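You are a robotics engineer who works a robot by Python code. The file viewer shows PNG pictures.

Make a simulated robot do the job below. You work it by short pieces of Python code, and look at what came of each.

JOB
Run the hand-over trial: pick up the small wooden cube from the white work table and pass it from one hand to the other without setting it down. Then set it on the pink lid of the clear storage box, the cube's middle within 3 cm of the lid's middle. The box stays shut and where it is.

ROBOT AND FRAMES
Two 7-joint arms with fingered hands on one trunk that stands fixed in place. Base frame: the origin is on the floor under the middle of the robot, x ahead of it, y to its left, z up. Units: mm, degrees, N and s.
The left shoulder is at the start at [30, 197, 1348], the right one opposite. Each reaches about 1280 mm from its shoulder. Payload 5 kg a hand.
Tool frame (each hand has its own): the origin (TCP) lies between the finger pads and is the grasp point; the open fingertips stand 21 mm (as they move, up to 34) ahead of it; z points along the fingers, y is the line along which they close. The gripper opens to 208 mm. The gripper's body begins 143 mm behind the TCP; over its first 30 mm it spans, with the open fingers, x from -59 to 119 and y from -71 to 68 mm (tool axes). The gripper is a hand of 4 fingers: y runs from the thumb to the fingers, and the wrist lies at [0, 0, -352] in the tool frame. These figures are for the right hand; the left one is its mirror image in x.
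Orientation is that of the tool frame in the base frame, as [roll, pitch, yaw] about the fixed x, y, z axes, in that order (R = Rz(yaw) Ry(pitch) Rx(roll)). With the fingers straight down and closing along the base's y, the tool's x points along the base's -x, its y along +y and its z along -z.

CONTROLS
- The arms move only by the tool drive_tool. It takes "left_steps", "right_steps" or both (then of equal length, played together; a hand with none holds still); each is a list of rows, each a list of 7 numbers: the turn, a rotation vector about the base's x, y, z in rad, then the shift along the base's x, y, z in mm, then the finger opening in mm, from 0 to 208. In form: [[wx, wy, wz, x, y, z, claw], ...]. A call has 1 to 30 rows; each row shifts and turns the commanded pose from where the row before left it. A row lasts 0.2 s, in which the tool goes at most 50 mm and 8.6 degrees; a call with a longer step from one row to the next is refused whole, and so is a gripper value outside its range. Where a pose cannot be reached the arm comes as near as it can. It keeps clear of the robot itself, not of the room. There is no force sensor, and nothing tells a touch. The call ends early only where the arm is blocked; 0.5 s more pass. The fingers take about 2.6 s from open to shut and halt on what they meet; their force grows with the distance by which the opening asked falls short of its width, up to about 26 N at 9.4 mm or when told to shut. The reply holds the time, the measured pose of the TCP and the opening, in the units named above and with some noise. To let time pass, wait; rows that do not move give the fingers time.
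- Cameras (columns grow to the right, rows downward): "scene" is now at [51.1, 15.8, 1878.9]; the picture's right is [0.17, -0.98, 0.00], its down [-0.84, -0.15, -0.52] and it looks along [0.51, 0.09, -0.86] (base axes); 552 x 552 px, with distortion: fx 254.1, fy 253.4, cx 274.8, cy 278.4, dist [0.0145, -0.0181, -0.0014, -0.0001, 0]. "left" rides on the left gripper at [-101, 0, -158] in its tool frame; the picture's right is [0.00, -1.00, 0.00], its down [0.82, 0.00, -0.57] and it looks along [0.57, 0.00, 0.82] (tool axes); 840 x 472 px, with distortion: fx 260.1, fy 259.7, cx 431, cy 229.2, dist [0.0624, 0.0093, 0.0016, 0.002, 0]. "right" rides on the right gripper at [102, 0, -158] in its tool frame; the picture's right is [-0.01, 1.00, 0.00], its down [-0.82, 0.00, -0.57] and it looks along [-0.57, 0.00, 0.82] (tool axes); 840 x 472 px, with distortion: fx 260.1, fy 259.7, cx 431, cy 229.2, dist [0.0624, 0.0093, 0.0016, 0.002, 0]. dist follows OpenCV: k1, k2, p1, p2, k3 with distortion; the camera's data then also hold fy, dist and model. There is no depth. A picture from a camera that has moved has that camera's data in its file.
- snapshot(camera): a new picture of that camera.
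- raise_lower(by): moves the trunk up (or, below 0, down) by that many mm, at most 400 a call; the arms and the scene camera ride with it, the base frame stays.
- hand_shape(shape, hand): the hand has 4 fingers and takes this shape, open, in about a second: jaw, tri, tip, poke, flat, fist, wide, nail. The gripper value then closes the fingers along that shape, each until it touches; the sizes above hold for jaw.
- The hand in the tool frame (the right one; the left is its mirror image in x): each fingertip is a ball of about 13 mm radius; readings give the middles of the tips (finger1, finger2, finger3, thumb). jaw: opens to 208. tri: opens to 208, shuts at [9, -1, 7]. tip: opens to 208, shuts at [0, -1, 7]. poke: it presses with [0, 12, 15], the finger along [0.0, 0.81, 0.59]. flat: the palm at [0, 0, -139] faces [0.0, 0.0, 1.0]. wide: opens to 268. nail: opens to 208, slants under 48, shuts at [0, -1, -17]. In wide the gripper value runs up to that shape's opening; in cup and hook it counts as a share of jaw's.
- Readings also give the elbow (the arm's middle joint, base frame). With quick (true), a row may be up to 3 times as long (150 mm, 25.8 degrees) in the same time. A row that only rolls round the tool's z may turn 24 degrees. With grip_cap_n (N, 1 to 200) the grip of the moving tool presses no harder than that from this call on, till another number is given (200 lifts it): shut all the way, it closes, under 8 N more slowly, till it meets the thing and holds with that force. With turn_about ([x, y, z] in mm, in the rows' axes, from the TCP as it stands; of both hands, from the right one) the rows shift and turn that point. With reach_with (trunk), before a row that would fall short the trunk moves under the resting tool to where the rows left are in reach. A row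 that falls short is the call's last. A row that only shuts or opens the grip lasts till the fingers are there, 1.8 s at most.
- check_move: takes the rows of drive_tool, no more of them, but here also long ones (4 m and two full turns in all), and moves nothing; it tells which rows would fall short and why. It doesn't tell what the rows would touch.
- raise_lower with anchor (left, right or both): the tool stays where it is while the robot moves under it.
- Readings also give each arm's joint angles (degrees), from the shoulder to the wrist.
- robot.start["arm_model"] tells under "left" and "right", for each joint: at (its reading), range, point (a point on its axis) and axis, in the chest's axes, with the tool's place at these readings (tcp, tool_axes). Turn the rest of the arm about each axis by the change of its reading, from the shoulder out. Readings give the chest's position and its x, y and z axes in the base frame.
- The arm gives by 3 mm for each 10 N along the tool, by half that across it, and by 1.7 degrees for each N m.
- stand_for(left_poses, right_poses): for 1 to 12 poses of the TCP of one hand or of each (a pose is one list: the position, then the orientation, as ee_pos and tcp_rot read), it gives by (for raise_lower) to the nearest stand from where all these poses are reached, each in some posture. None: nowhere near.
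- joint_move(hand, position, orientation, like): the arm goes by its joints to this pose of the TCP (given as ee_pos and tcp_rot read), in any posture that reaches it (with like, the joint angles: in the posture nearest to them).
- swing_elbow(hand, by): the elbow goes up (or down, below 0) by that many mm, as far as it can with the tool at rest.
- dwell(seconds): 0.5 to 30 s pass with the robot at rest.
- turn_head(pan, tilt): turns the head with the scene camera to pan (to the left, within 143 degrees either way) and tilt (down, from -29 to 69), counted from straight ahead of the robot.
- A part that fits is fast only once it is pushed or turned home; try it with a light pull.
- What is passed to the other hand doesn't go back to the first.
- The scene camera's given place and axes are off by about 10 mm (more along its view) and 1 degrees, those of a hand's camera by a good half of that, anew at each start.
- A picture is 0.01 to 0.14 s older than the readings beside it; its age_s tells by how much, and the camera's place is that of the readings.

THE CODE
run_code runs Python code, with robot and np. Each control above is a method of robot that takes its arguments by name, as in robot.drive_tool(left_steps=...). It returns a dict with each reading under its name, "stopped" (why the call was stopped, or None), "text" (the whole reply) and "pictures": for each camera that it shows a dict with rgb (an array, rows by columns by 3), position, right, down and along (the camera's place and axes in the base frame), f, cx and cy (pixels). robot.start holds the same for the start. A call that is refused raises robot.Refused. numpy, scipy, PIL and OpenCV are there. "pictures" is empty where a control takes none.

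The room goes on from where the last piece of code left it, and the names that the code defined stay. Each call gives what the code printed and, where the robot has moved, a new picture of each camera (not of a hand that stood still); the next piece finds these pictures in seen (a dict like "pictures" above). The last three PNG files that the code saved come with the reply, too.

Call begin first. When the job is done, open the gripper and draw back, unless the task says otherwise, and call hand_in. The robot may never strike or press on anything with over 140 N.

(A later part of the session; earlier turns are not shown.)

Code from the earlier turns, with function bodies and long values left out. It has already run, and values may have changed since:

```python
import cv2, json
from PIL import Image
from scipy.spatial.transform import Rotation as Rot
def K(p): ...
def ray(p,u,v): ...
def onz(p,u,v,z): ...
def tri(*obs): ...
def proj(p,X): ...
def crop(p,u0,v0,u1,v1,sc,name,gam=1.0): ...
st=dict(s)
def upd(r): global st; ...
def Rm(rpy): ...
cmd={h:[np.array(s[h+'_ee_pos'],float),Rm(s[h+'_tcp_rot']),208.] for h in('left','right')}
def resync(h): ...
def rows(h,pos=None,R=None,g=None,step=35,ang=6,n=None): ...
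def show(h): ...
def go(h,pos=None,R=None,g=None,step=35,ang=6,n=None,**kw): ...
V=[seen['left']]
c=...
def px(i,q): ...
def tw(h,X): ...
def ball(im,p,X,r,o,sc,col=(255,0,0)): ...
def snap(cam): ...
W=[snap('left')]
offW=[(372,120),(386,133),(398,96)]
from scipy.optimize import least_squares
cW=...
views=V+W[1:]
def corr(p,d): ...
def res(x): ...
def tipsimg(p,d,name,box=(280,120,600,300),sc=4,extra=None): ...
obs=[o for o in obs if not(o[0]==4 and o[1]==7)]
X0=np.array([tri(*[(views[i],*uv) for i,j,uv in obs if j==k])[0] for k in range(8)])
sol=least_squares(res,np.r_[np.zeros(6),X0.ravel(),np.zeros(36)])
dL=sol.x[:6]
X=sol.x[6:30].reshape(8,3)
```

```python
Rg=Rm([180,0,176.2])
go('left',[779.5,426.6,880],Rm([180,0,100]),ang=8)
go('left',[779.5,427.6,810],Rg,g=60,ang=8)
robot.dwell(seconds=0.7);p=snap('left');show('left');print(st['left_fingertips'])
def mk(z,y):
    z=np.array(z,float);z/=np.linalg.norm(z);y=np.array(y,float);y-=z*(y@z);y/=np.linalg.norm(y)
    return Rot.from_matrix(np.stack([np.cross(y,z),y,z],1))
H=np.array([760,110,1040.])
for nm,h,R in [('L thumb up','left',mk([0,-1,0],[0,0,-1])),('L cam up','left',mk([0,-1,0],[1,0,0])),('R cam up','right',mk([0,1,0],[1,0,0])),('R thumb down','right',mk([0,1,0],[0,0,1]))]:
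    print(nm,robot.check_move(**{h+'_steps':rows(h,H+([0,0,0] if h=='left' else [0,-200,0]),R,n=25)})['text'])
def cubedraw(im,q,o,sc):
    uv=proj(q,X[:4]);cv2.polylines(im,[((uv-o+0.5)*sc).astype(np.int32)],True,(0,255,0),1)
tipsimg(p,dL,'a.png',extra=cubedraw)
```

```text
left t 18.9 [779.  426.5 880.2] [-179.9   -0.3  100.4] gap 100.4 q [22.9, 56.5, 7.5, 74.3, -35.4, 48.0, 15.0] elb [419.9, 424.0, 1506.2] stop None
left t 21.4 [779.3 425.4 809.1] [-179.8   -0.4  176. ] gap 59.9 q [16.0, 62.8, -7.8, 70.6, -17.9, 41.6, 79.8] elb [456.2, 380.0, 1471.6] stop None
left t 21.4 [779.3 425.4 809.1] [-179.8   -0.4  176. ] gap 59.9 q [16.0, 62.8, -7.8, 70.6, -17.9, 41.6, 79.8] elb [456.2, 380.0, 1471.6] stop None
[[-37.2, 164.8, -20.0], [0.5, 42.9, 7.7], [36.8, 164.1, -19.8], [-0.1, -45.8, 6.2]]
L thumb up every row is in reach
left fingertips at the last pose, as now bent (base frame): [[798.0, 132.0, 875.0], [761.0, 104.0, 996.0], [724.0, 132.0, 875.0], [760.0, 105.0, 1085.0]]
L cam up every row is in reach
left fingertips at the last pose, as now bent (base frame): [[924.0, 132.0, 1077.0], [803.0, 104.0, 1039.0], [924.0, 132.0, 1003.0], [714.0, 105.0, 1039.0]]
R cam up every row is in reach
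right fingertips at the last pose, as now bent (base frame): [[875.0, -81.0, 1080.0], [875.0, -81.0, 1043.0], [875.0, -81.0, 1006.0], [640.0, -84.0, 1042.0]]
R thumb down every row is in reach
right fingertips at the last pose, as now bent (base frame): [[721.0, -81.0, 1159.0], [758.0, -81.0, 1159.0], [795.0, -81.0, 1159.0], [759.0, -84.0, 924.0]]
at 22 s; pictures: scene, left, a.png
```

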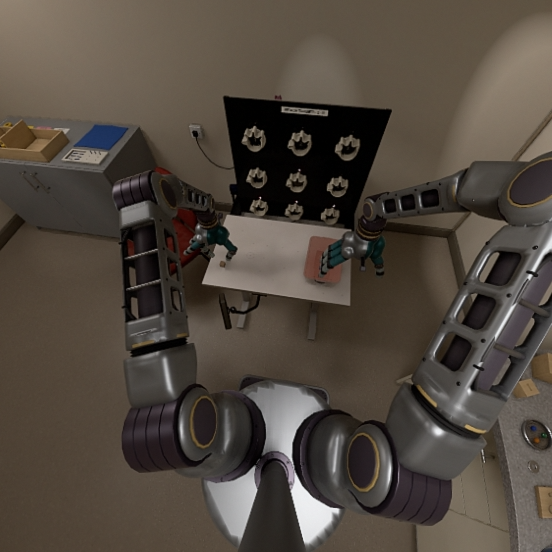

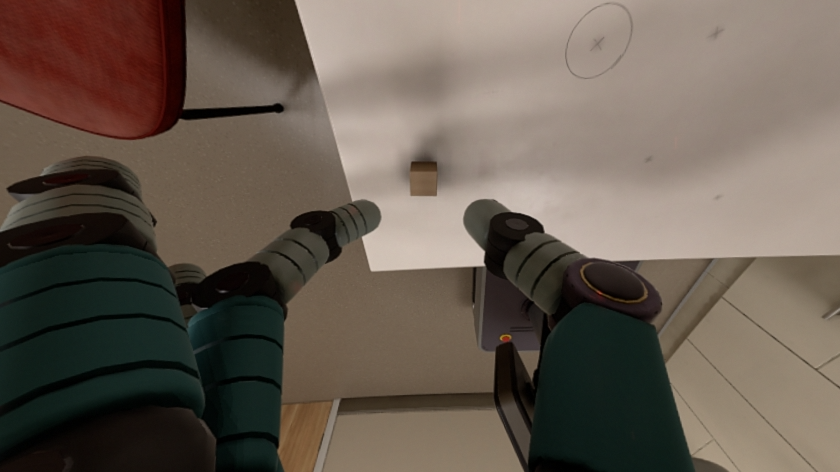

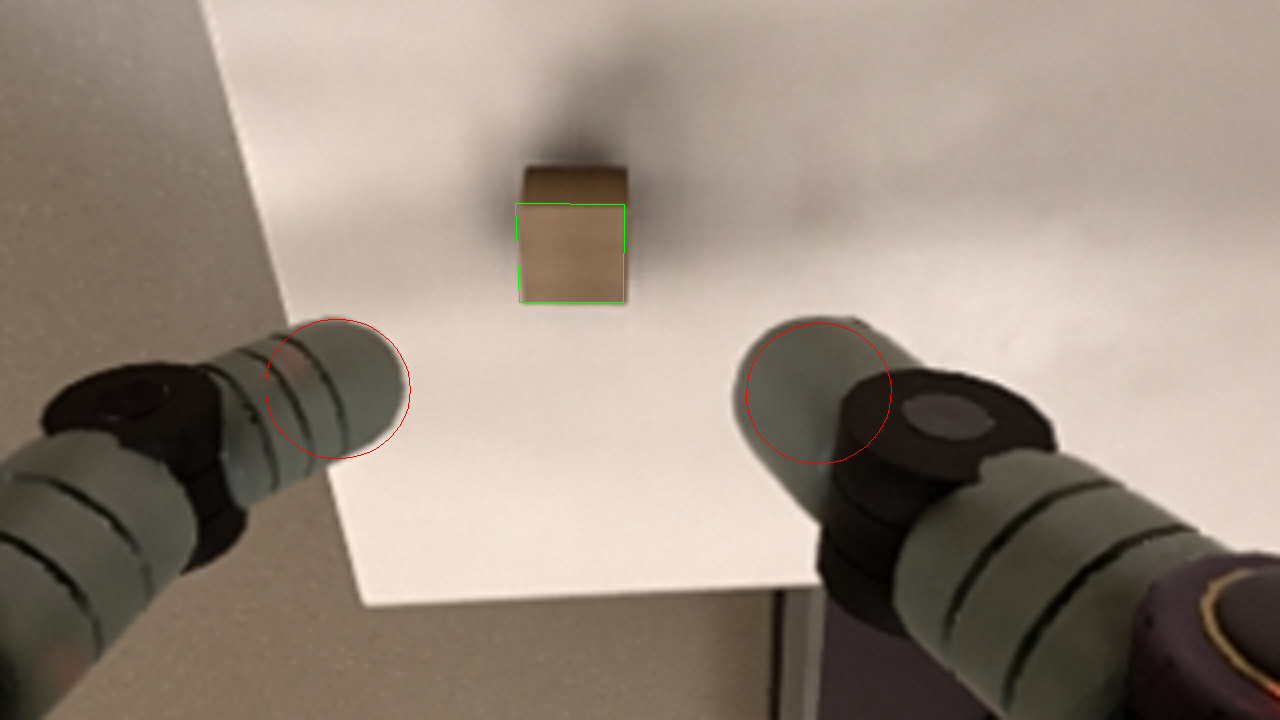

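```python
go('left',[779.5,427.2,765],Rg,g=50,step=15)
robot.dwell(seconds=0.5);pa=snap('left');tipsimg(pa,dL,'a.png',box=(340,150,510,270),sc=7,extra=cubedraw)
go('left',[779.5,427.2,744],Rg,g=50,step=8)
robot.dwell(seconds=0.5);pb=snap('left');tipsimg(pb,dL,'b.png',box=(340,150,510,270),sc=7,extra=cubedraw);show('left');print(st['left_fingertips'])
```

```text
left t 23.2 [780.6 426.9 764.2] [179.7   0.1 176.2] gap 48.2 q [16.6, 66.8, -8.6, 68.5, -17.9, 39.0, 80.0] elb [466.4, 376.3, 1435.5] stop None
left t 25.2 [778.6 428.5 746. ] [-179.8    0.1  176.1] gap 49.3 q [17.6, 68.6, -8.3, 67.0, -17.5, 38.7, 79.2] elb [470.1, 379.9, 1422.4] stop None
left t 25.2 [778.6 428.5 746. ] [-179.8    0.1  176.1] gap 49.3 q [17.6, 68.6, -8.3, 67.0, -17.5, 38.7, 79.2] elb [470.1, 379.9, 1422.4] stop None
[[-36.8, 157.8, -14.3], [-0.6, 37.6, 9.1], [36.9, 161.9, -18.4], [0.0, -41.7, 6.1]]
at 26 s; pictures: scene, left, a.png, b.png
```

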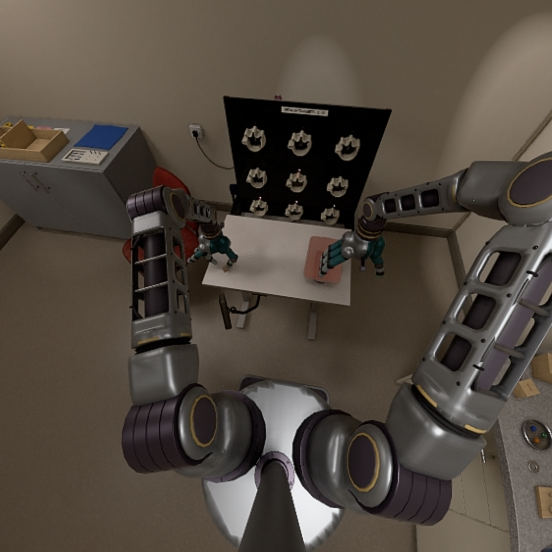

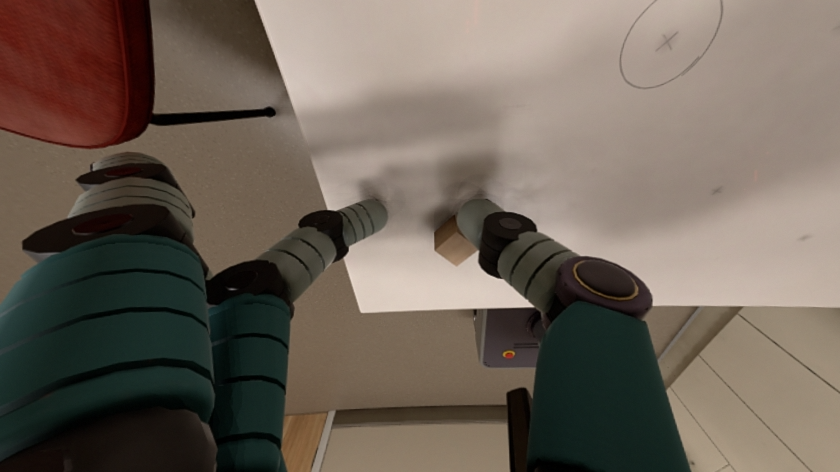

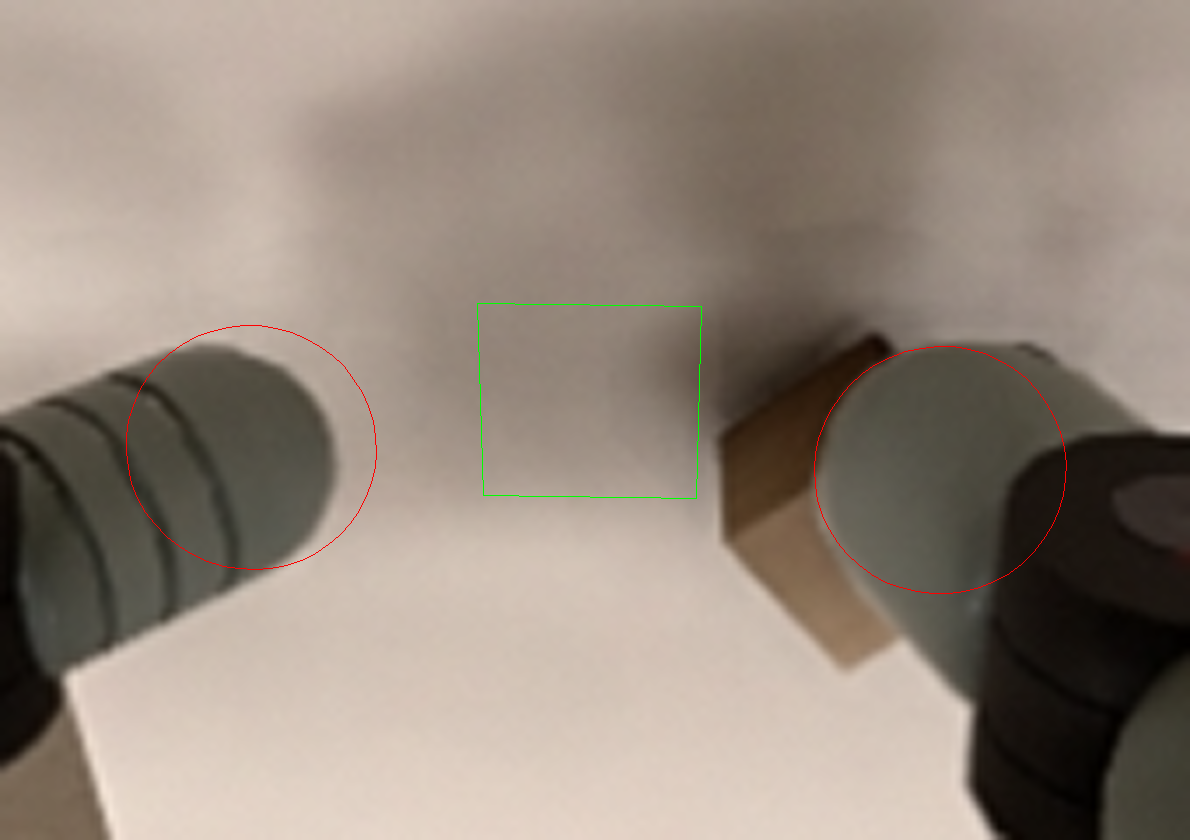

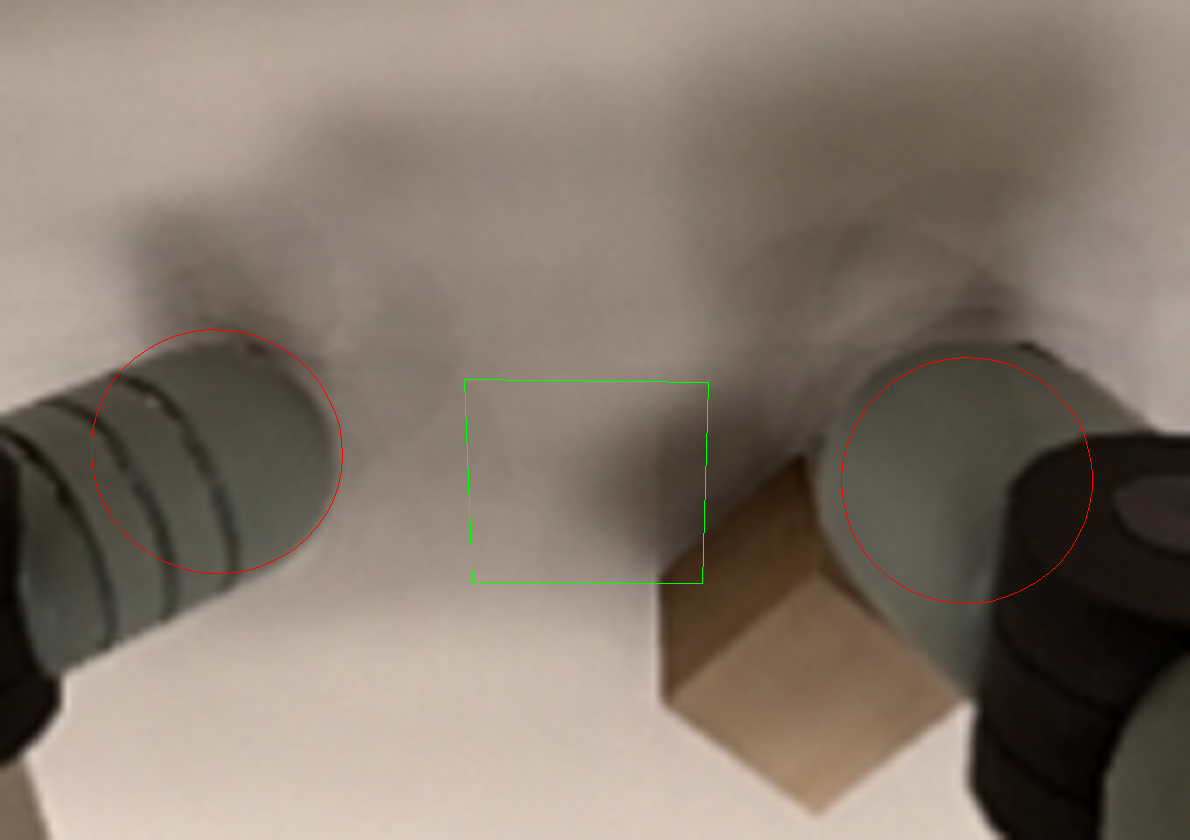

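```python
print(pa['tp'],pa['tips'],pb['tips'])
go('left',[778.6,428.5,800],None,g=50,step=10)
robot.dwell(seconds=1);pc=snap('left');show('left');print(st['left_fingertips'])
tipsimg(pc,dL,'a.png',box=(340,150,510,270),sc=7,extra=cubedraw)
for i in range(4):
    r=upd(robot.dwell(seconds=0.5));print(st['left_ee_pos'],st['left_finger_gap'],st['left_fingertips'])
```

```text
[780.6 426.9 764.2] [[-37.3 162.1 -18. ]
 [ -0.2  35.1   8.4]
 [ 36.4 162.8 -17.3]
 [ -0.4 -37.5   4.9]] [[-36.8 157.8 -14.3]
 [ -0.6  37.6   9.1]
 [ 36.9 161.9 -18.4]
 [  0.  -41.7   6.1]]
left t 27.4 [779.8 427.3 799.4] [-179.9    0.2  176.1] gap 49.3 q [15.8, 63.4, -8.8, 70.9, -17.0, 40.1, 79.3] elb [454.4, 379.6, 1465.9] stop None
left t 27.4 [779.8 427.3 799.4] [-179.9    0.2  176.1] gap 49.3 q [15.8, 63.4, -8.8, 70.9, -17.0, 40.1, 79.3] elb [454.4, 379.6, 1465.9] stop None
[[-36.3, 164.5, -20.4], [-0.6, 37.6, 9.1], [36.9, 161.9, -18.4], [0.0, -41.7, 6.1]]
[779.8, 427.5, 799.3] 49.3 [[-36.3, 164.5, -20.4], [-0.6, 37.6, 9.1], [36.9, 161.9, -18.4], [0.0, -41.7, 6.1]]
[779.8, 427.5, 799.3] 49.3 [[-36.3, 164.5, -20.4], [-0.6, 37.6, 9.1], [36.9, 161.9, -18.4], [0.0, -41.7, 6.1]]
[779.8, 427.5, 799.3] 49.3 [[-36.3, 164.5, -20.4], [-0.6, 37.6, 9.1], [36.9, 161.9, -18.4], [0.0, -41.7, 6.1]]
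[779.8, 427.5, 799.3] 49.3 [[-36.3, 164.5, -20.4], [-0.6, 37.6, 9.1], [36.9, 161.9, -18.4], [0.0, -41.7, 6.1]]
at 30 s; pictures: scene, left, a.png
```

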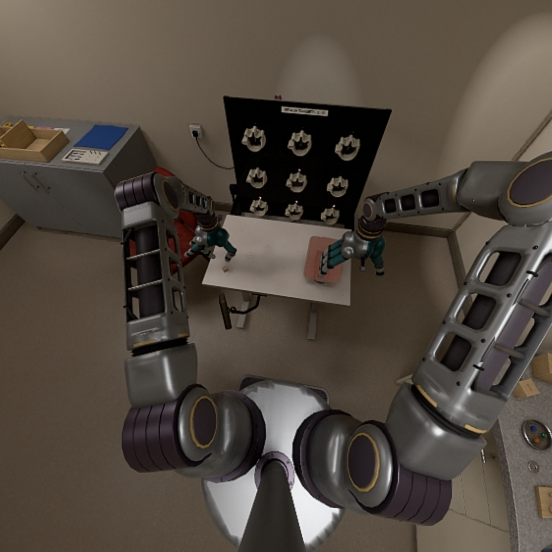

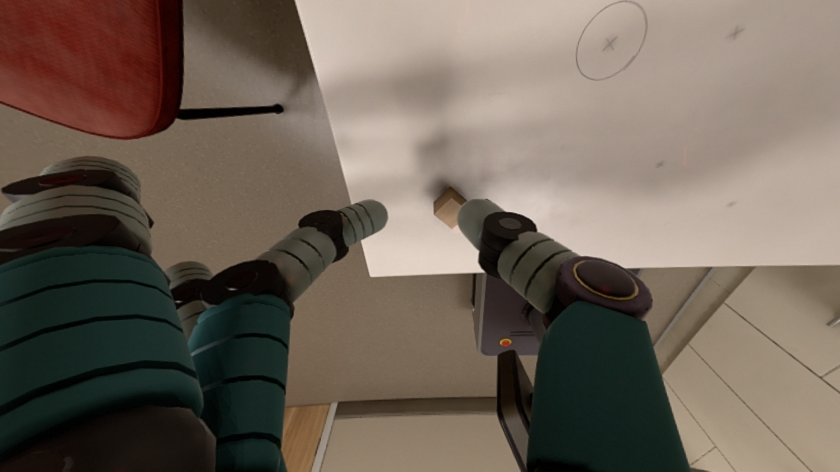

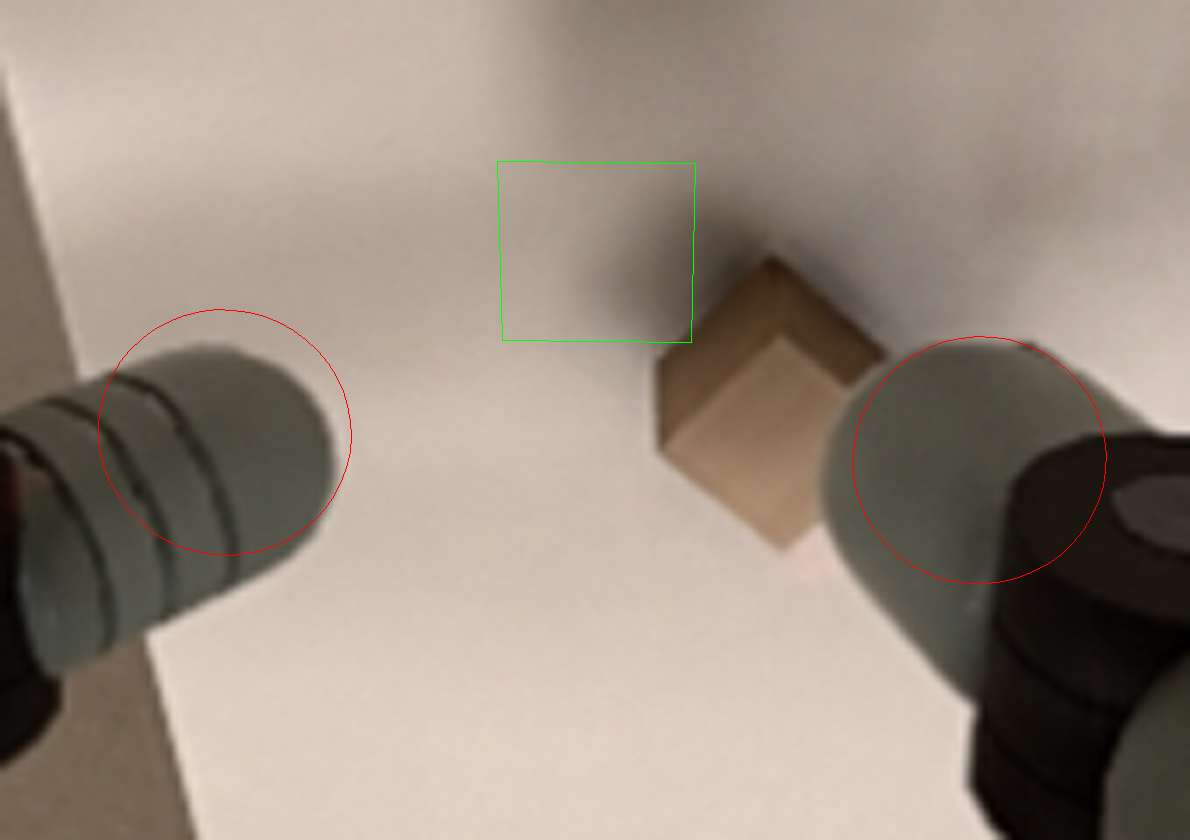

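```python
q=corr(pc,dL)
def bx(u,v,box=(340,150),sc=7): return (box[0]+u/sc-0.5,box[1]+v/sc-0.5)
A=np.array([onz(q,*bx(*uv),743.3) for uv in [(662,450),(781,334),(783,553)]]);print(A)
cen=(A[1]+A[2])/2;e=A[1]-A[0];print(cen,np.degrees(np.arctan2(e[1],e[0])),np.linalg.norm(e));e=A[2]-A[0];print(np.degrees(np.arctan2(e[1],e[0])),np.linalg.norm(e))
```

```text
[[749.9 419.7 743.3]
 [766.8 403.2 743.3]
 [731.8 403.4 743.3]]
[749.3 403.3 743.3] -44.26650009203057 23.60150498223974
-137.90550919321777 24.383098361787052
at 30 s; pictures: none, as the robot has not moved
```

```python
Rg=Rm([180,0,134])
go('left',[749.8,404,800],Rg,g=70,step=10,ang=6)
robot.dwell(seconds=1);pc=snap('left');show('left');print(st['left_fingertips'])
tipsimg(pc,dL,'a.png',box=(340,130,510,250),sc=7)
```

```text
left t 32.5 [749.8 404.8 800.2] [179.7   0.1 133.9] gap 67.9 q [19.2, 60.3, -1.3, 79.1, -30.5, 36.9, 48.0] elb [443.5, 401.8, 1486.1] stop None
left t 32.5 [749.8 404.8 800.2] [179.7   0.1 133.9] gap 67.9 q [19.2, 60.3, -1.3, 79.1, -30.5, 36.9, 48.0] elb [443.5, 401.8, 1486.1] stop None
[[-36.3, 164.5, -20.4], [0.1, 47.7, 8.8], [36.9, 161.9, -18.4], [0.2, -49.6, 6.5]]
at 33 s; pictures: scene, left, a.png
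```

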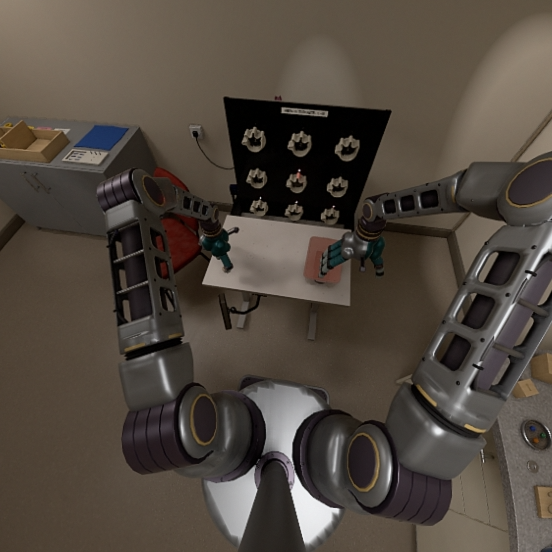

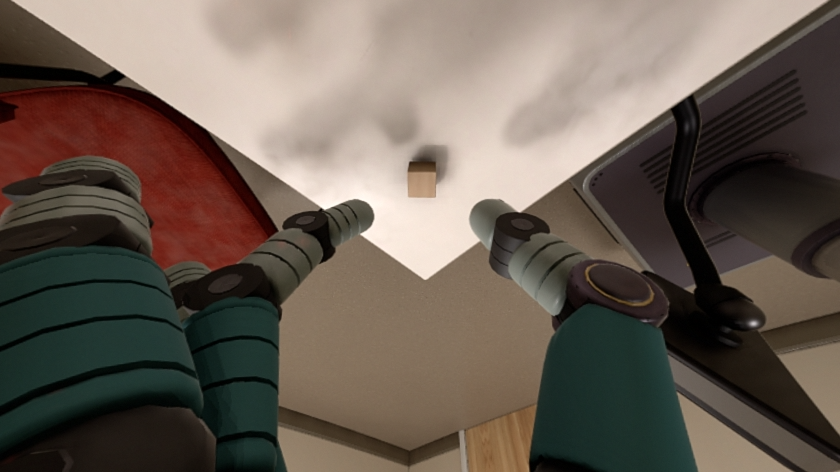

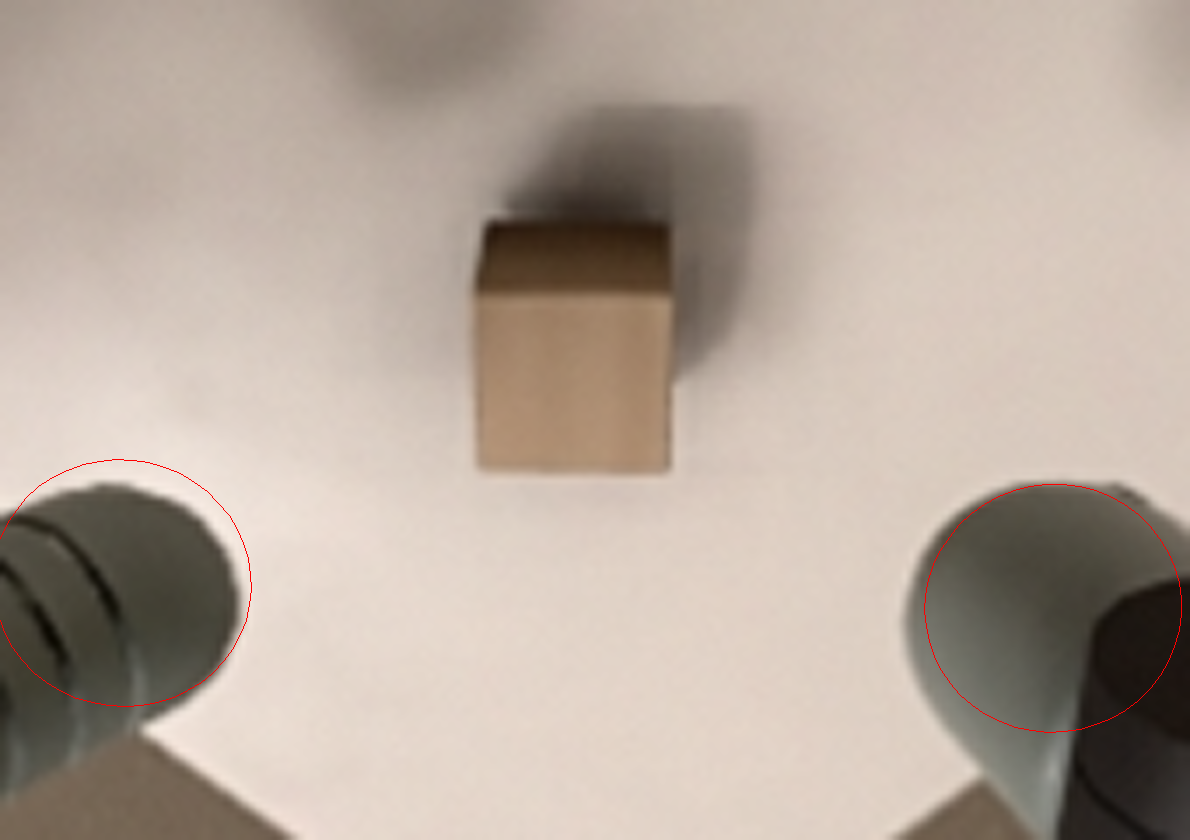

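```python
q=corr(pc,dL)
X[:4]=[onz(q,*bx(*uv,box=(340,130)),743.3) for uv in [(474,293),(673,294),(671,472),(477,470)]];print(X[:4],X[:4].mean(0))
cc=X[:4].mean(0)
go('left',[cc[0]+0.5,cc[1]+0.5,768],None,g=70,step=5)
pa=snap('left');tipsimg(pa,dL,'a.png',box=(340,150,510,270),sc=7,extra=cubedraw)
```

```text
[[769.4 405.2 743.3]
 [752.  388.  743.3]
 [734.7 405.4 743.3]
 [752.9 423.1 743.3]] [752.2 405.4 743.3]
left t 35.2 [751.  407.2 767.1] [179.8   0.  134.2] gap 67.9 q [19.9, 63.8, -1.5, 76.1, -30.1, 36.4, 47.6] elb [453.8, 399.6, 1459.0] stop None
at 35 s; pictures: scene, left, a.png
```

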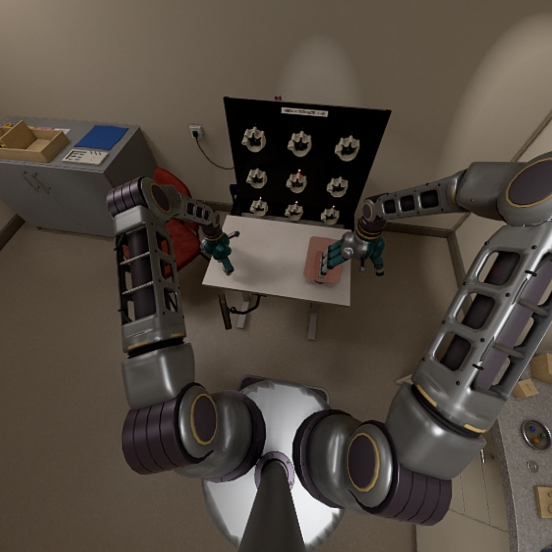

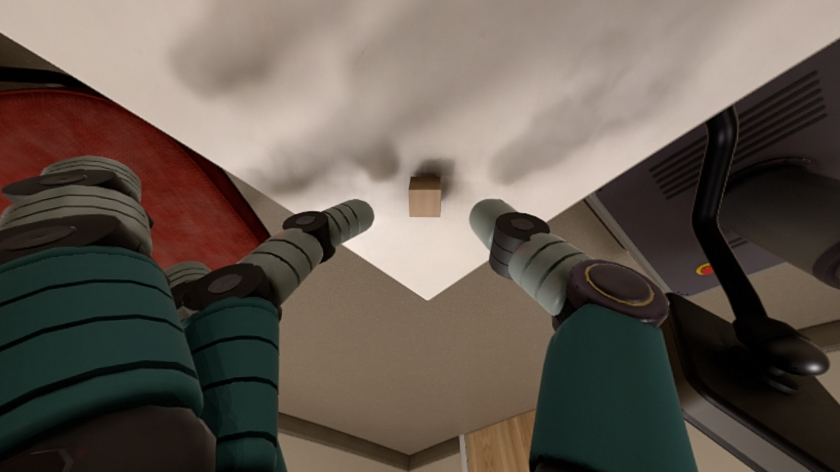

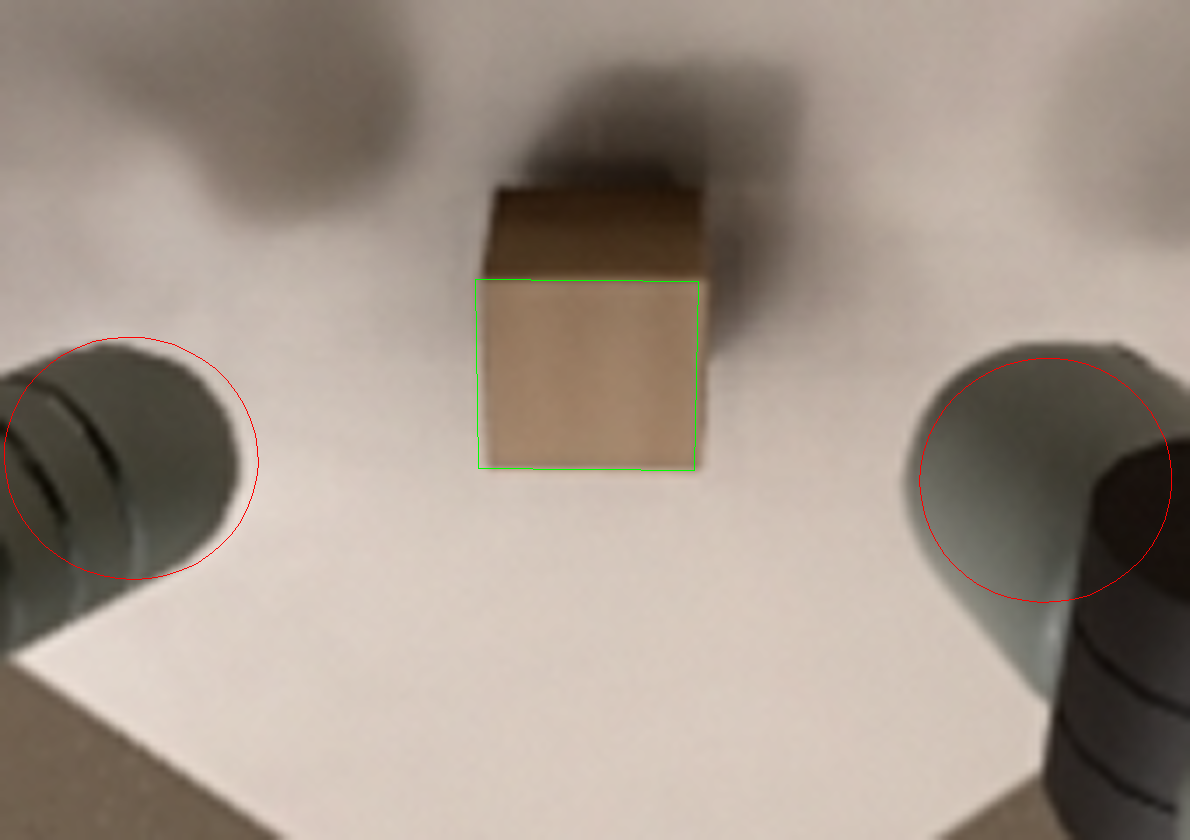

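```python
go('left',[750.8,404.1,743],None,g=70,step=4)
robot.dwell(seconds=0.5)
pa=snap('left');tipsimg(pa,dL,'a.png',box=(340,150,510,270),sc=7,extra=cubedraw);show('left');print(pa['tips'])
```

```text
left t 37.0 [751.3 404.7 745.5] [179.7   0.  134.1] gap 67.9 q [20.7, 65.7, -0.7, 75.0, -32.0, 35.7, 48.9] elb [451.7, 403.6, 1437.5] stop None
left t 37.0 [751.3 404.7 745.5] [179.7   0.  134.1] gap 67.9 q [20.7, 65.7, -0.7, 75.0, -32.0, 35.7, 48.9] elb [451.7, 403.6, 1437.5] stop None
[[-36.3 164.5 -20.4]
 [  0.1  47.7   8.8]
 [ 36.9 161.9 -18.4]
 [  0.2 -49.6   6.5]]
at 38 s; pictures: scene, left, a.png
```

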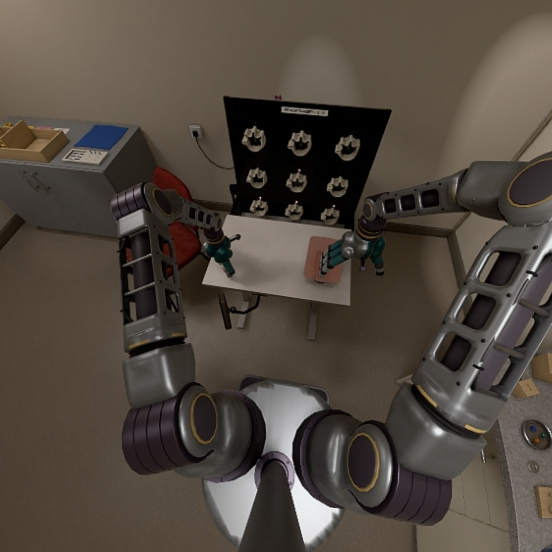

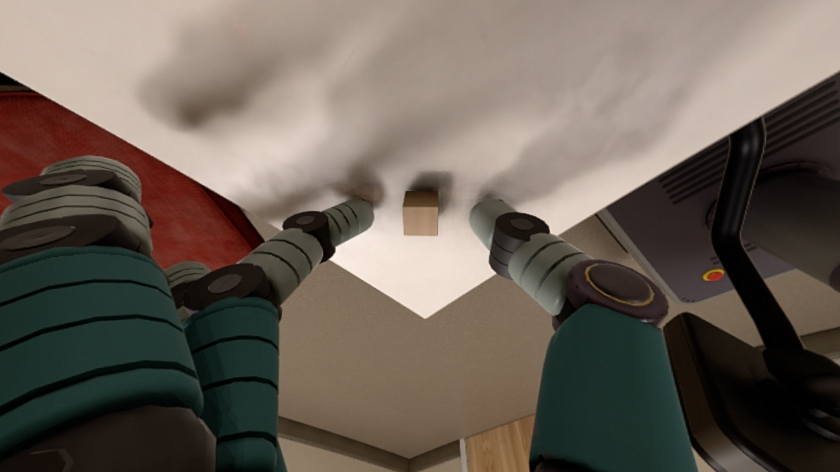

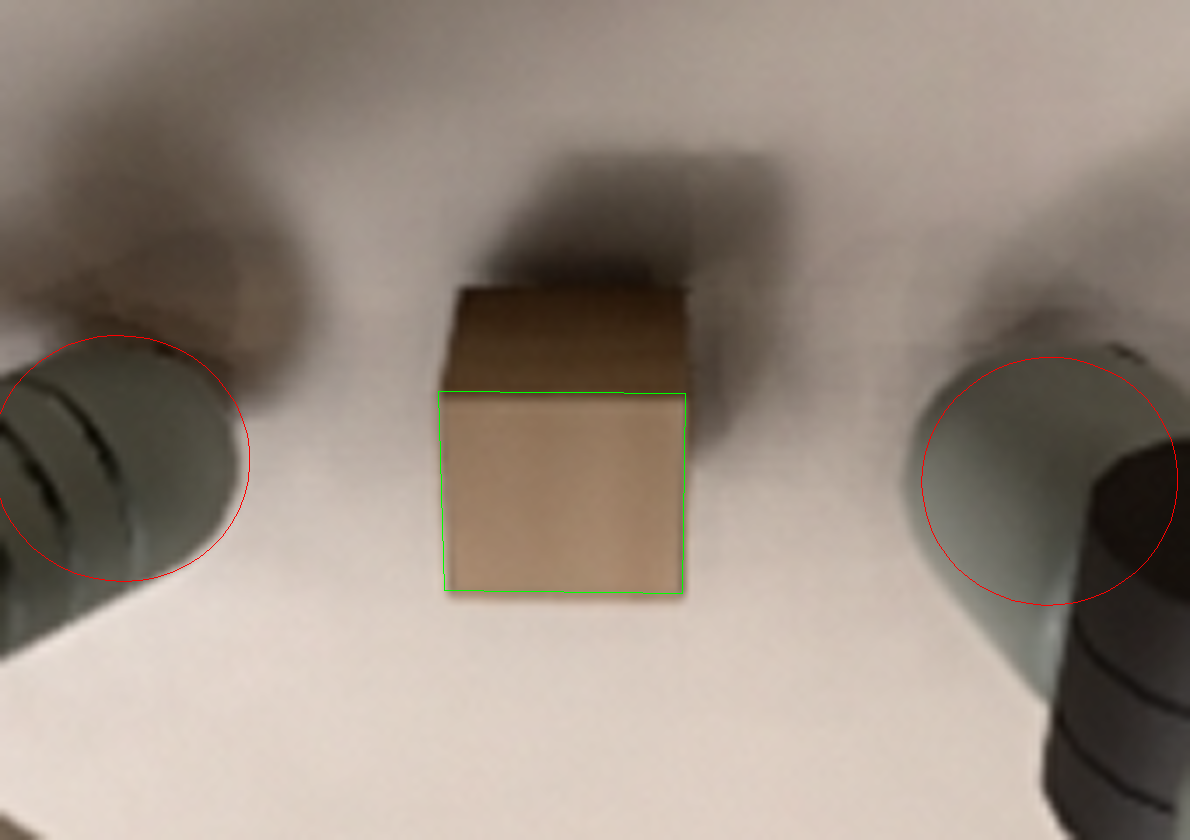

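```python
def rel(h,d=(0,0,0),g=None,n=1,w=(0,0,0),**kw):
    if g is not None: cmd[h][2]=g
    r=upd(robot.drive_tool(**{h+'_steps':[[*[float(a)/n for a in w],*[float(a)/n for a in d],float(cmd[h][2])]]*n},**kw));show(h);print('  tips',st[h+'_fingertips']);return r
rel('left',(0,0,-3),n=2)
rel('left',g=40,n=2,grip_cap_n=10)
pa=snap('left');tipsimg(pa,dL,'a.png',box=(340,150,510,270),sc=7,extra=cubedraw)
```

```text
left t 38.4 [751.7 405.2 744. ] [-179.9    0.   134.2] gap 69.3 q [21.0, 66.1, -0.4, 74.2, -31.8, 36.3, 48.3] elb [456.3, 406.7, 1432.0] stop None
  tips [[-36.3, 164.5, -20.4], [-0.1, 46.9, 8.5], [36.9, 161.9, -18.4], [0.3, -51.3, 5.7]]
left t 39.5 [751.6 404.4 742.5] [-179.8    0.1  134.2] gap 40.6 q [21.0, 66.2, -0.4, 74.3, -31.8, 36.2, 48.4] elb [452.7, 406.1, 1432.9] stop None
  tips [[-37.8, 153.1, -10.2], [-0.2, 23.0, 4.2], [37.0, 151.1, -8.7], [0.4, -33.3, 4.0]]
at 40 s; pictures: scene, left, a.png
```

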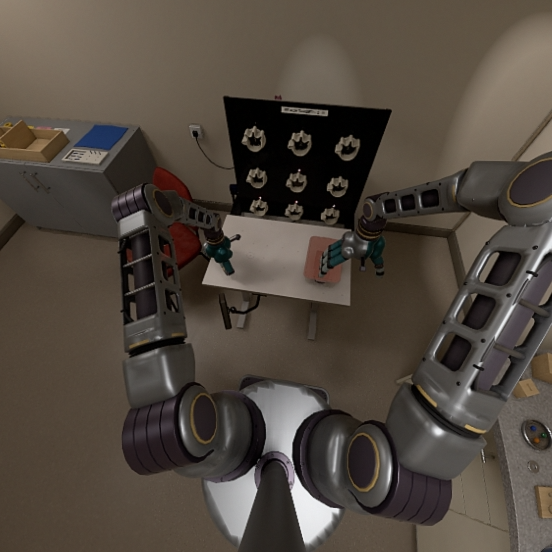

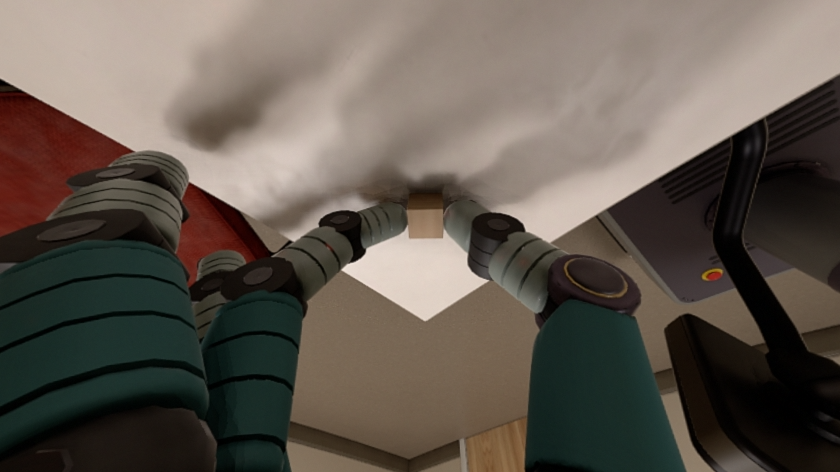

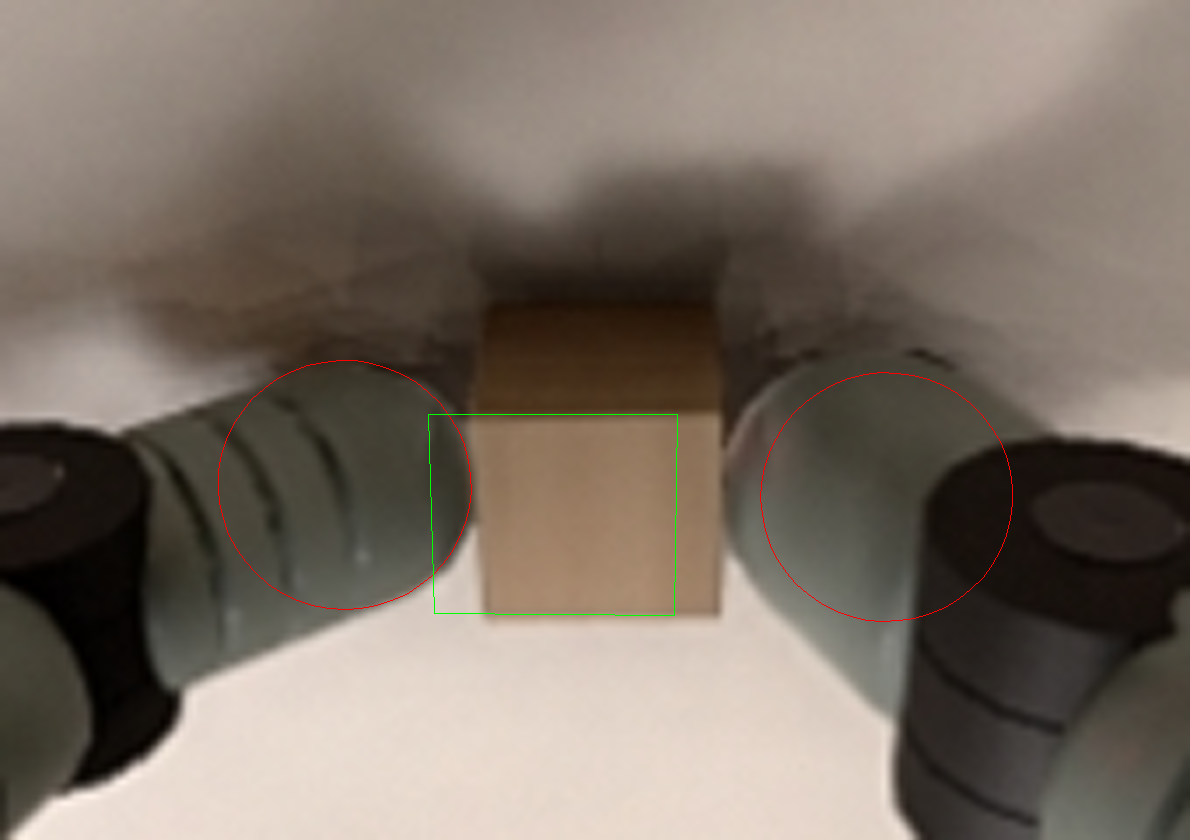

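```python
for i in range(3):
    r=upd(robot.dwell(seconds=0.5));print(st['left_ee_pos'],st['left_finger_gap'],st['left_fingertips'])
print(r['text'])
pa=snap('left');tipsimg(pa,dL,'a.png',box=(340,150,510,270),sc=7,extra=cubedraw)
```

```text
[752.8, 403.9, 743.2] 38.7 [[-36.2, 163.8, -19.0], [-0.3, 33.3, 7.7], [36.8, 162.4, -17.9], [0.1, -34.9, 5.4]]
[752.7, 403.8, 743.3] 38.6 [[-36.2, 163.8, -19.0], [-0.3, 33.3, 7.7], [37.3, 162.3, -17.3], [-0.3, -35.8, 5.7]]
[752.6, 403.6, 742.8] 41.5 [[-36.2, 163.8, -19.0], [-0.3, 33.3, 7.7], [37.1, 160.7, -17.7], [-0.5, -36.8, 6.5]]
time: 41.2
left_ee_pos: [752.6, 403.6, 742.8]
left_tcp_rot: [-179.8, 0.1, 134.2]
left_finger_gap: 41.5
left_shape: tip
left_fingertips: [[-36.2, 163.8, -19.0], [-0.3, 33.3, 7.7], [37.1, 160.7, -17.7], [-0.5, -36.8, 6.5]]
left_joint angles: [21.1, 66.1, -0.3, 74.2, -31.7, 36.4, 48.2]
left_elbow: [452.6, 406.0, 1433.9]
right_ee_pos: [684.8, -202.1, 976.2]
right_tcp_rot: [-179.9, -0.1, 179.9]
right_finger_gap: 207.8
right_shape: jaw
right_fingertips: [[37.3, 115.7, 9.2], [0.6, 116.6, 9.3], [-36.0, 115.9, 9.2], [-0.2, -119.1, 6.7]]
right_joint angles: [4.9, 42.7, 5.6, 101.5, -37.4, 41.8, -61.3]
right_elbow: [383.1, -328.4, 1638.7]
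trunk travel left (down, up): [-200.0, 290.0]
chest position: [7.1, 0.5, 1343.7]
chest axes: [[1.0, 0.0, -0.0046], [0.0, 1.0, -0.0006], [0.0046, 0.0006, 1.0]]
head pan, tilt: [10.0, 58.7]
at 41 s; pictures: scene, left, a.png
```

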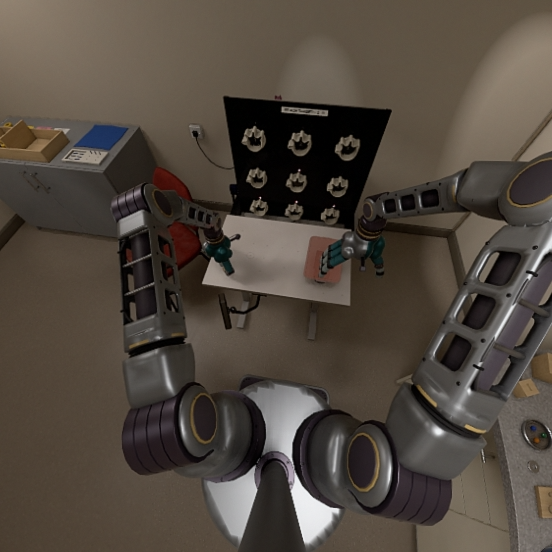

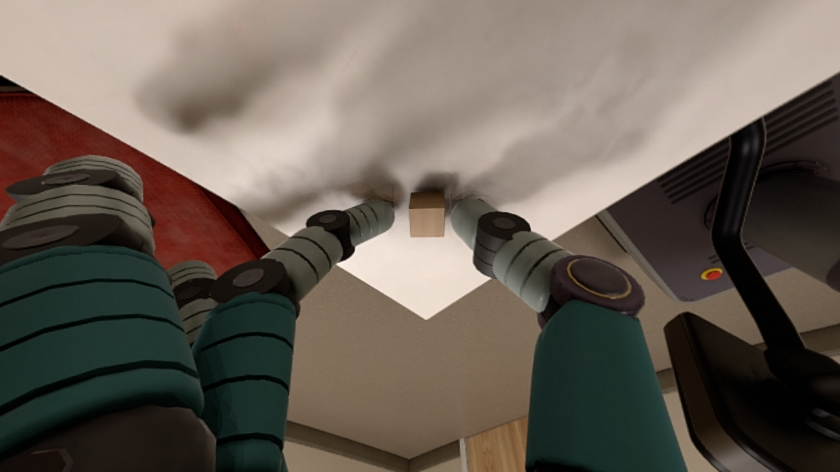

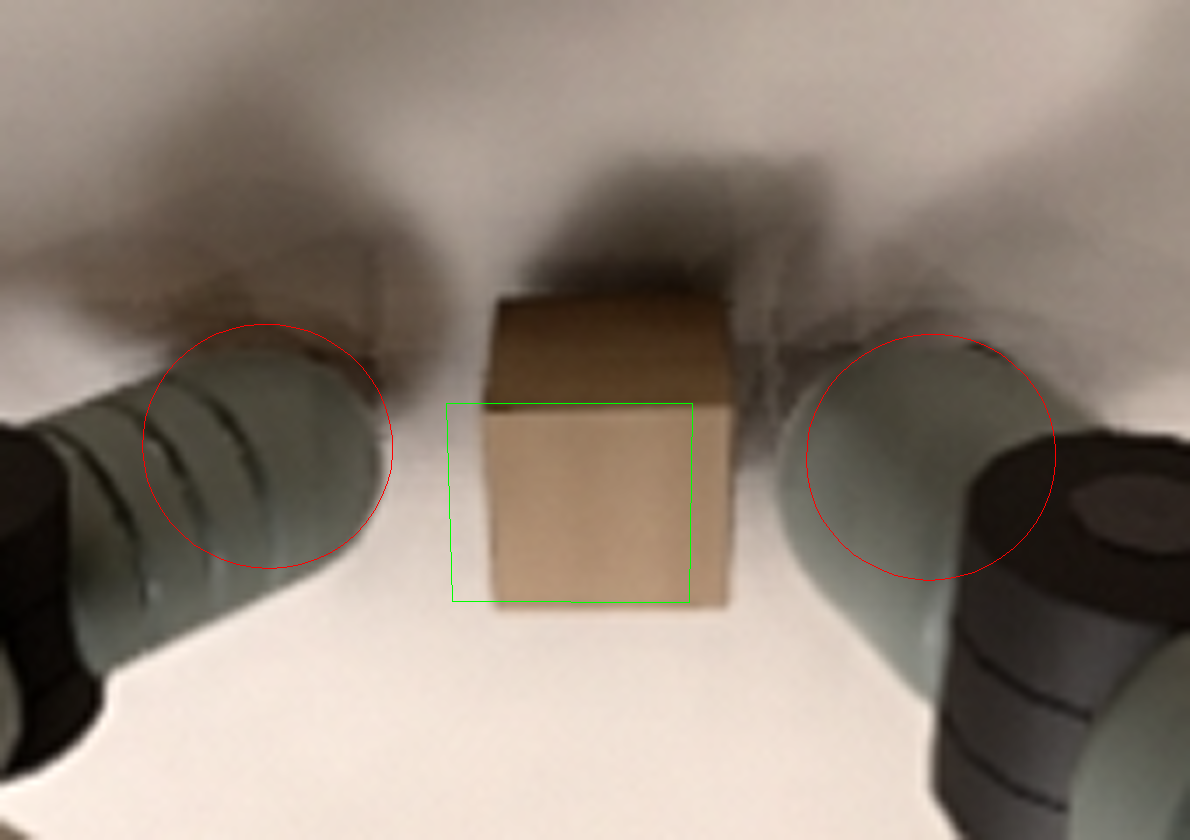

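```python
rel('left',(-1.8,-1.7,-1.2),n=2)
rel('left',g=0,n=1,grip_cap_n=12)
for i in range(3):
    r=upd(robot.dwell(seconds=0.5));print(st['left_ee_pos'],st['left_finger_gap'],st['left_fingertips'])
pa=snap('left');tipsimg(pa,dL,'a.png',box=(340,150,510,270),sc=7,extra=cubedraw)
```

```text
left t 42.0 [749.9 403.4 744. ] [-179.9    0.1  134.2] gap 40.5 q [20.9, 65.9, -0.5, 74.8, -31.8, 35.9, 48.5] elb [453.6, 403.6, 1435.4] stop None
  tips [[-36.2, 163.8, -19.0], [-0.3, 33.3, 7.7], [37.1, 160.7, -17.7], [0.1, -35.0, 5.0]]
left t 42.8 [749.1 400.  743.4] [-179.5    0.   134.2] gap 27.2 q [21.0, 66.0, -0.3, 74.7, -31.6, 36.4, 48.3] elb [453.6, 403.6, 1435.4] stop None
  tips [[-36.2, 163.8, -19.0], [-0.6, 25.2, 8.4], [36.9, 158.4, -15.3], [0.8, -30.8, 5.7]]
[749.1, 399.8, 743.1] 22.4 [[-36.6, 159.0, -15.4], [0.1, 21.5, 7.3], [36.7, 156.8, -12.5], [0.2, -26.1, 5.1]]
[748.7, 400.6, 742.6] 23.4 [[-37.1, 142.6, -2.6], [0.5, 21.7, 8.3], [36.9, 137.5, 0.3], [0.2, -26.1, 5.1]]
[748.8, 400.6, 742.6] 23.3 [[-36.4, 127.4, 4.8], [0.5, 21.7, 8.3], [37.8, 134.4, 1.9], [0.2, -26.1, 5.1]]
at 44 s; pictures: scene, left, a.png
```

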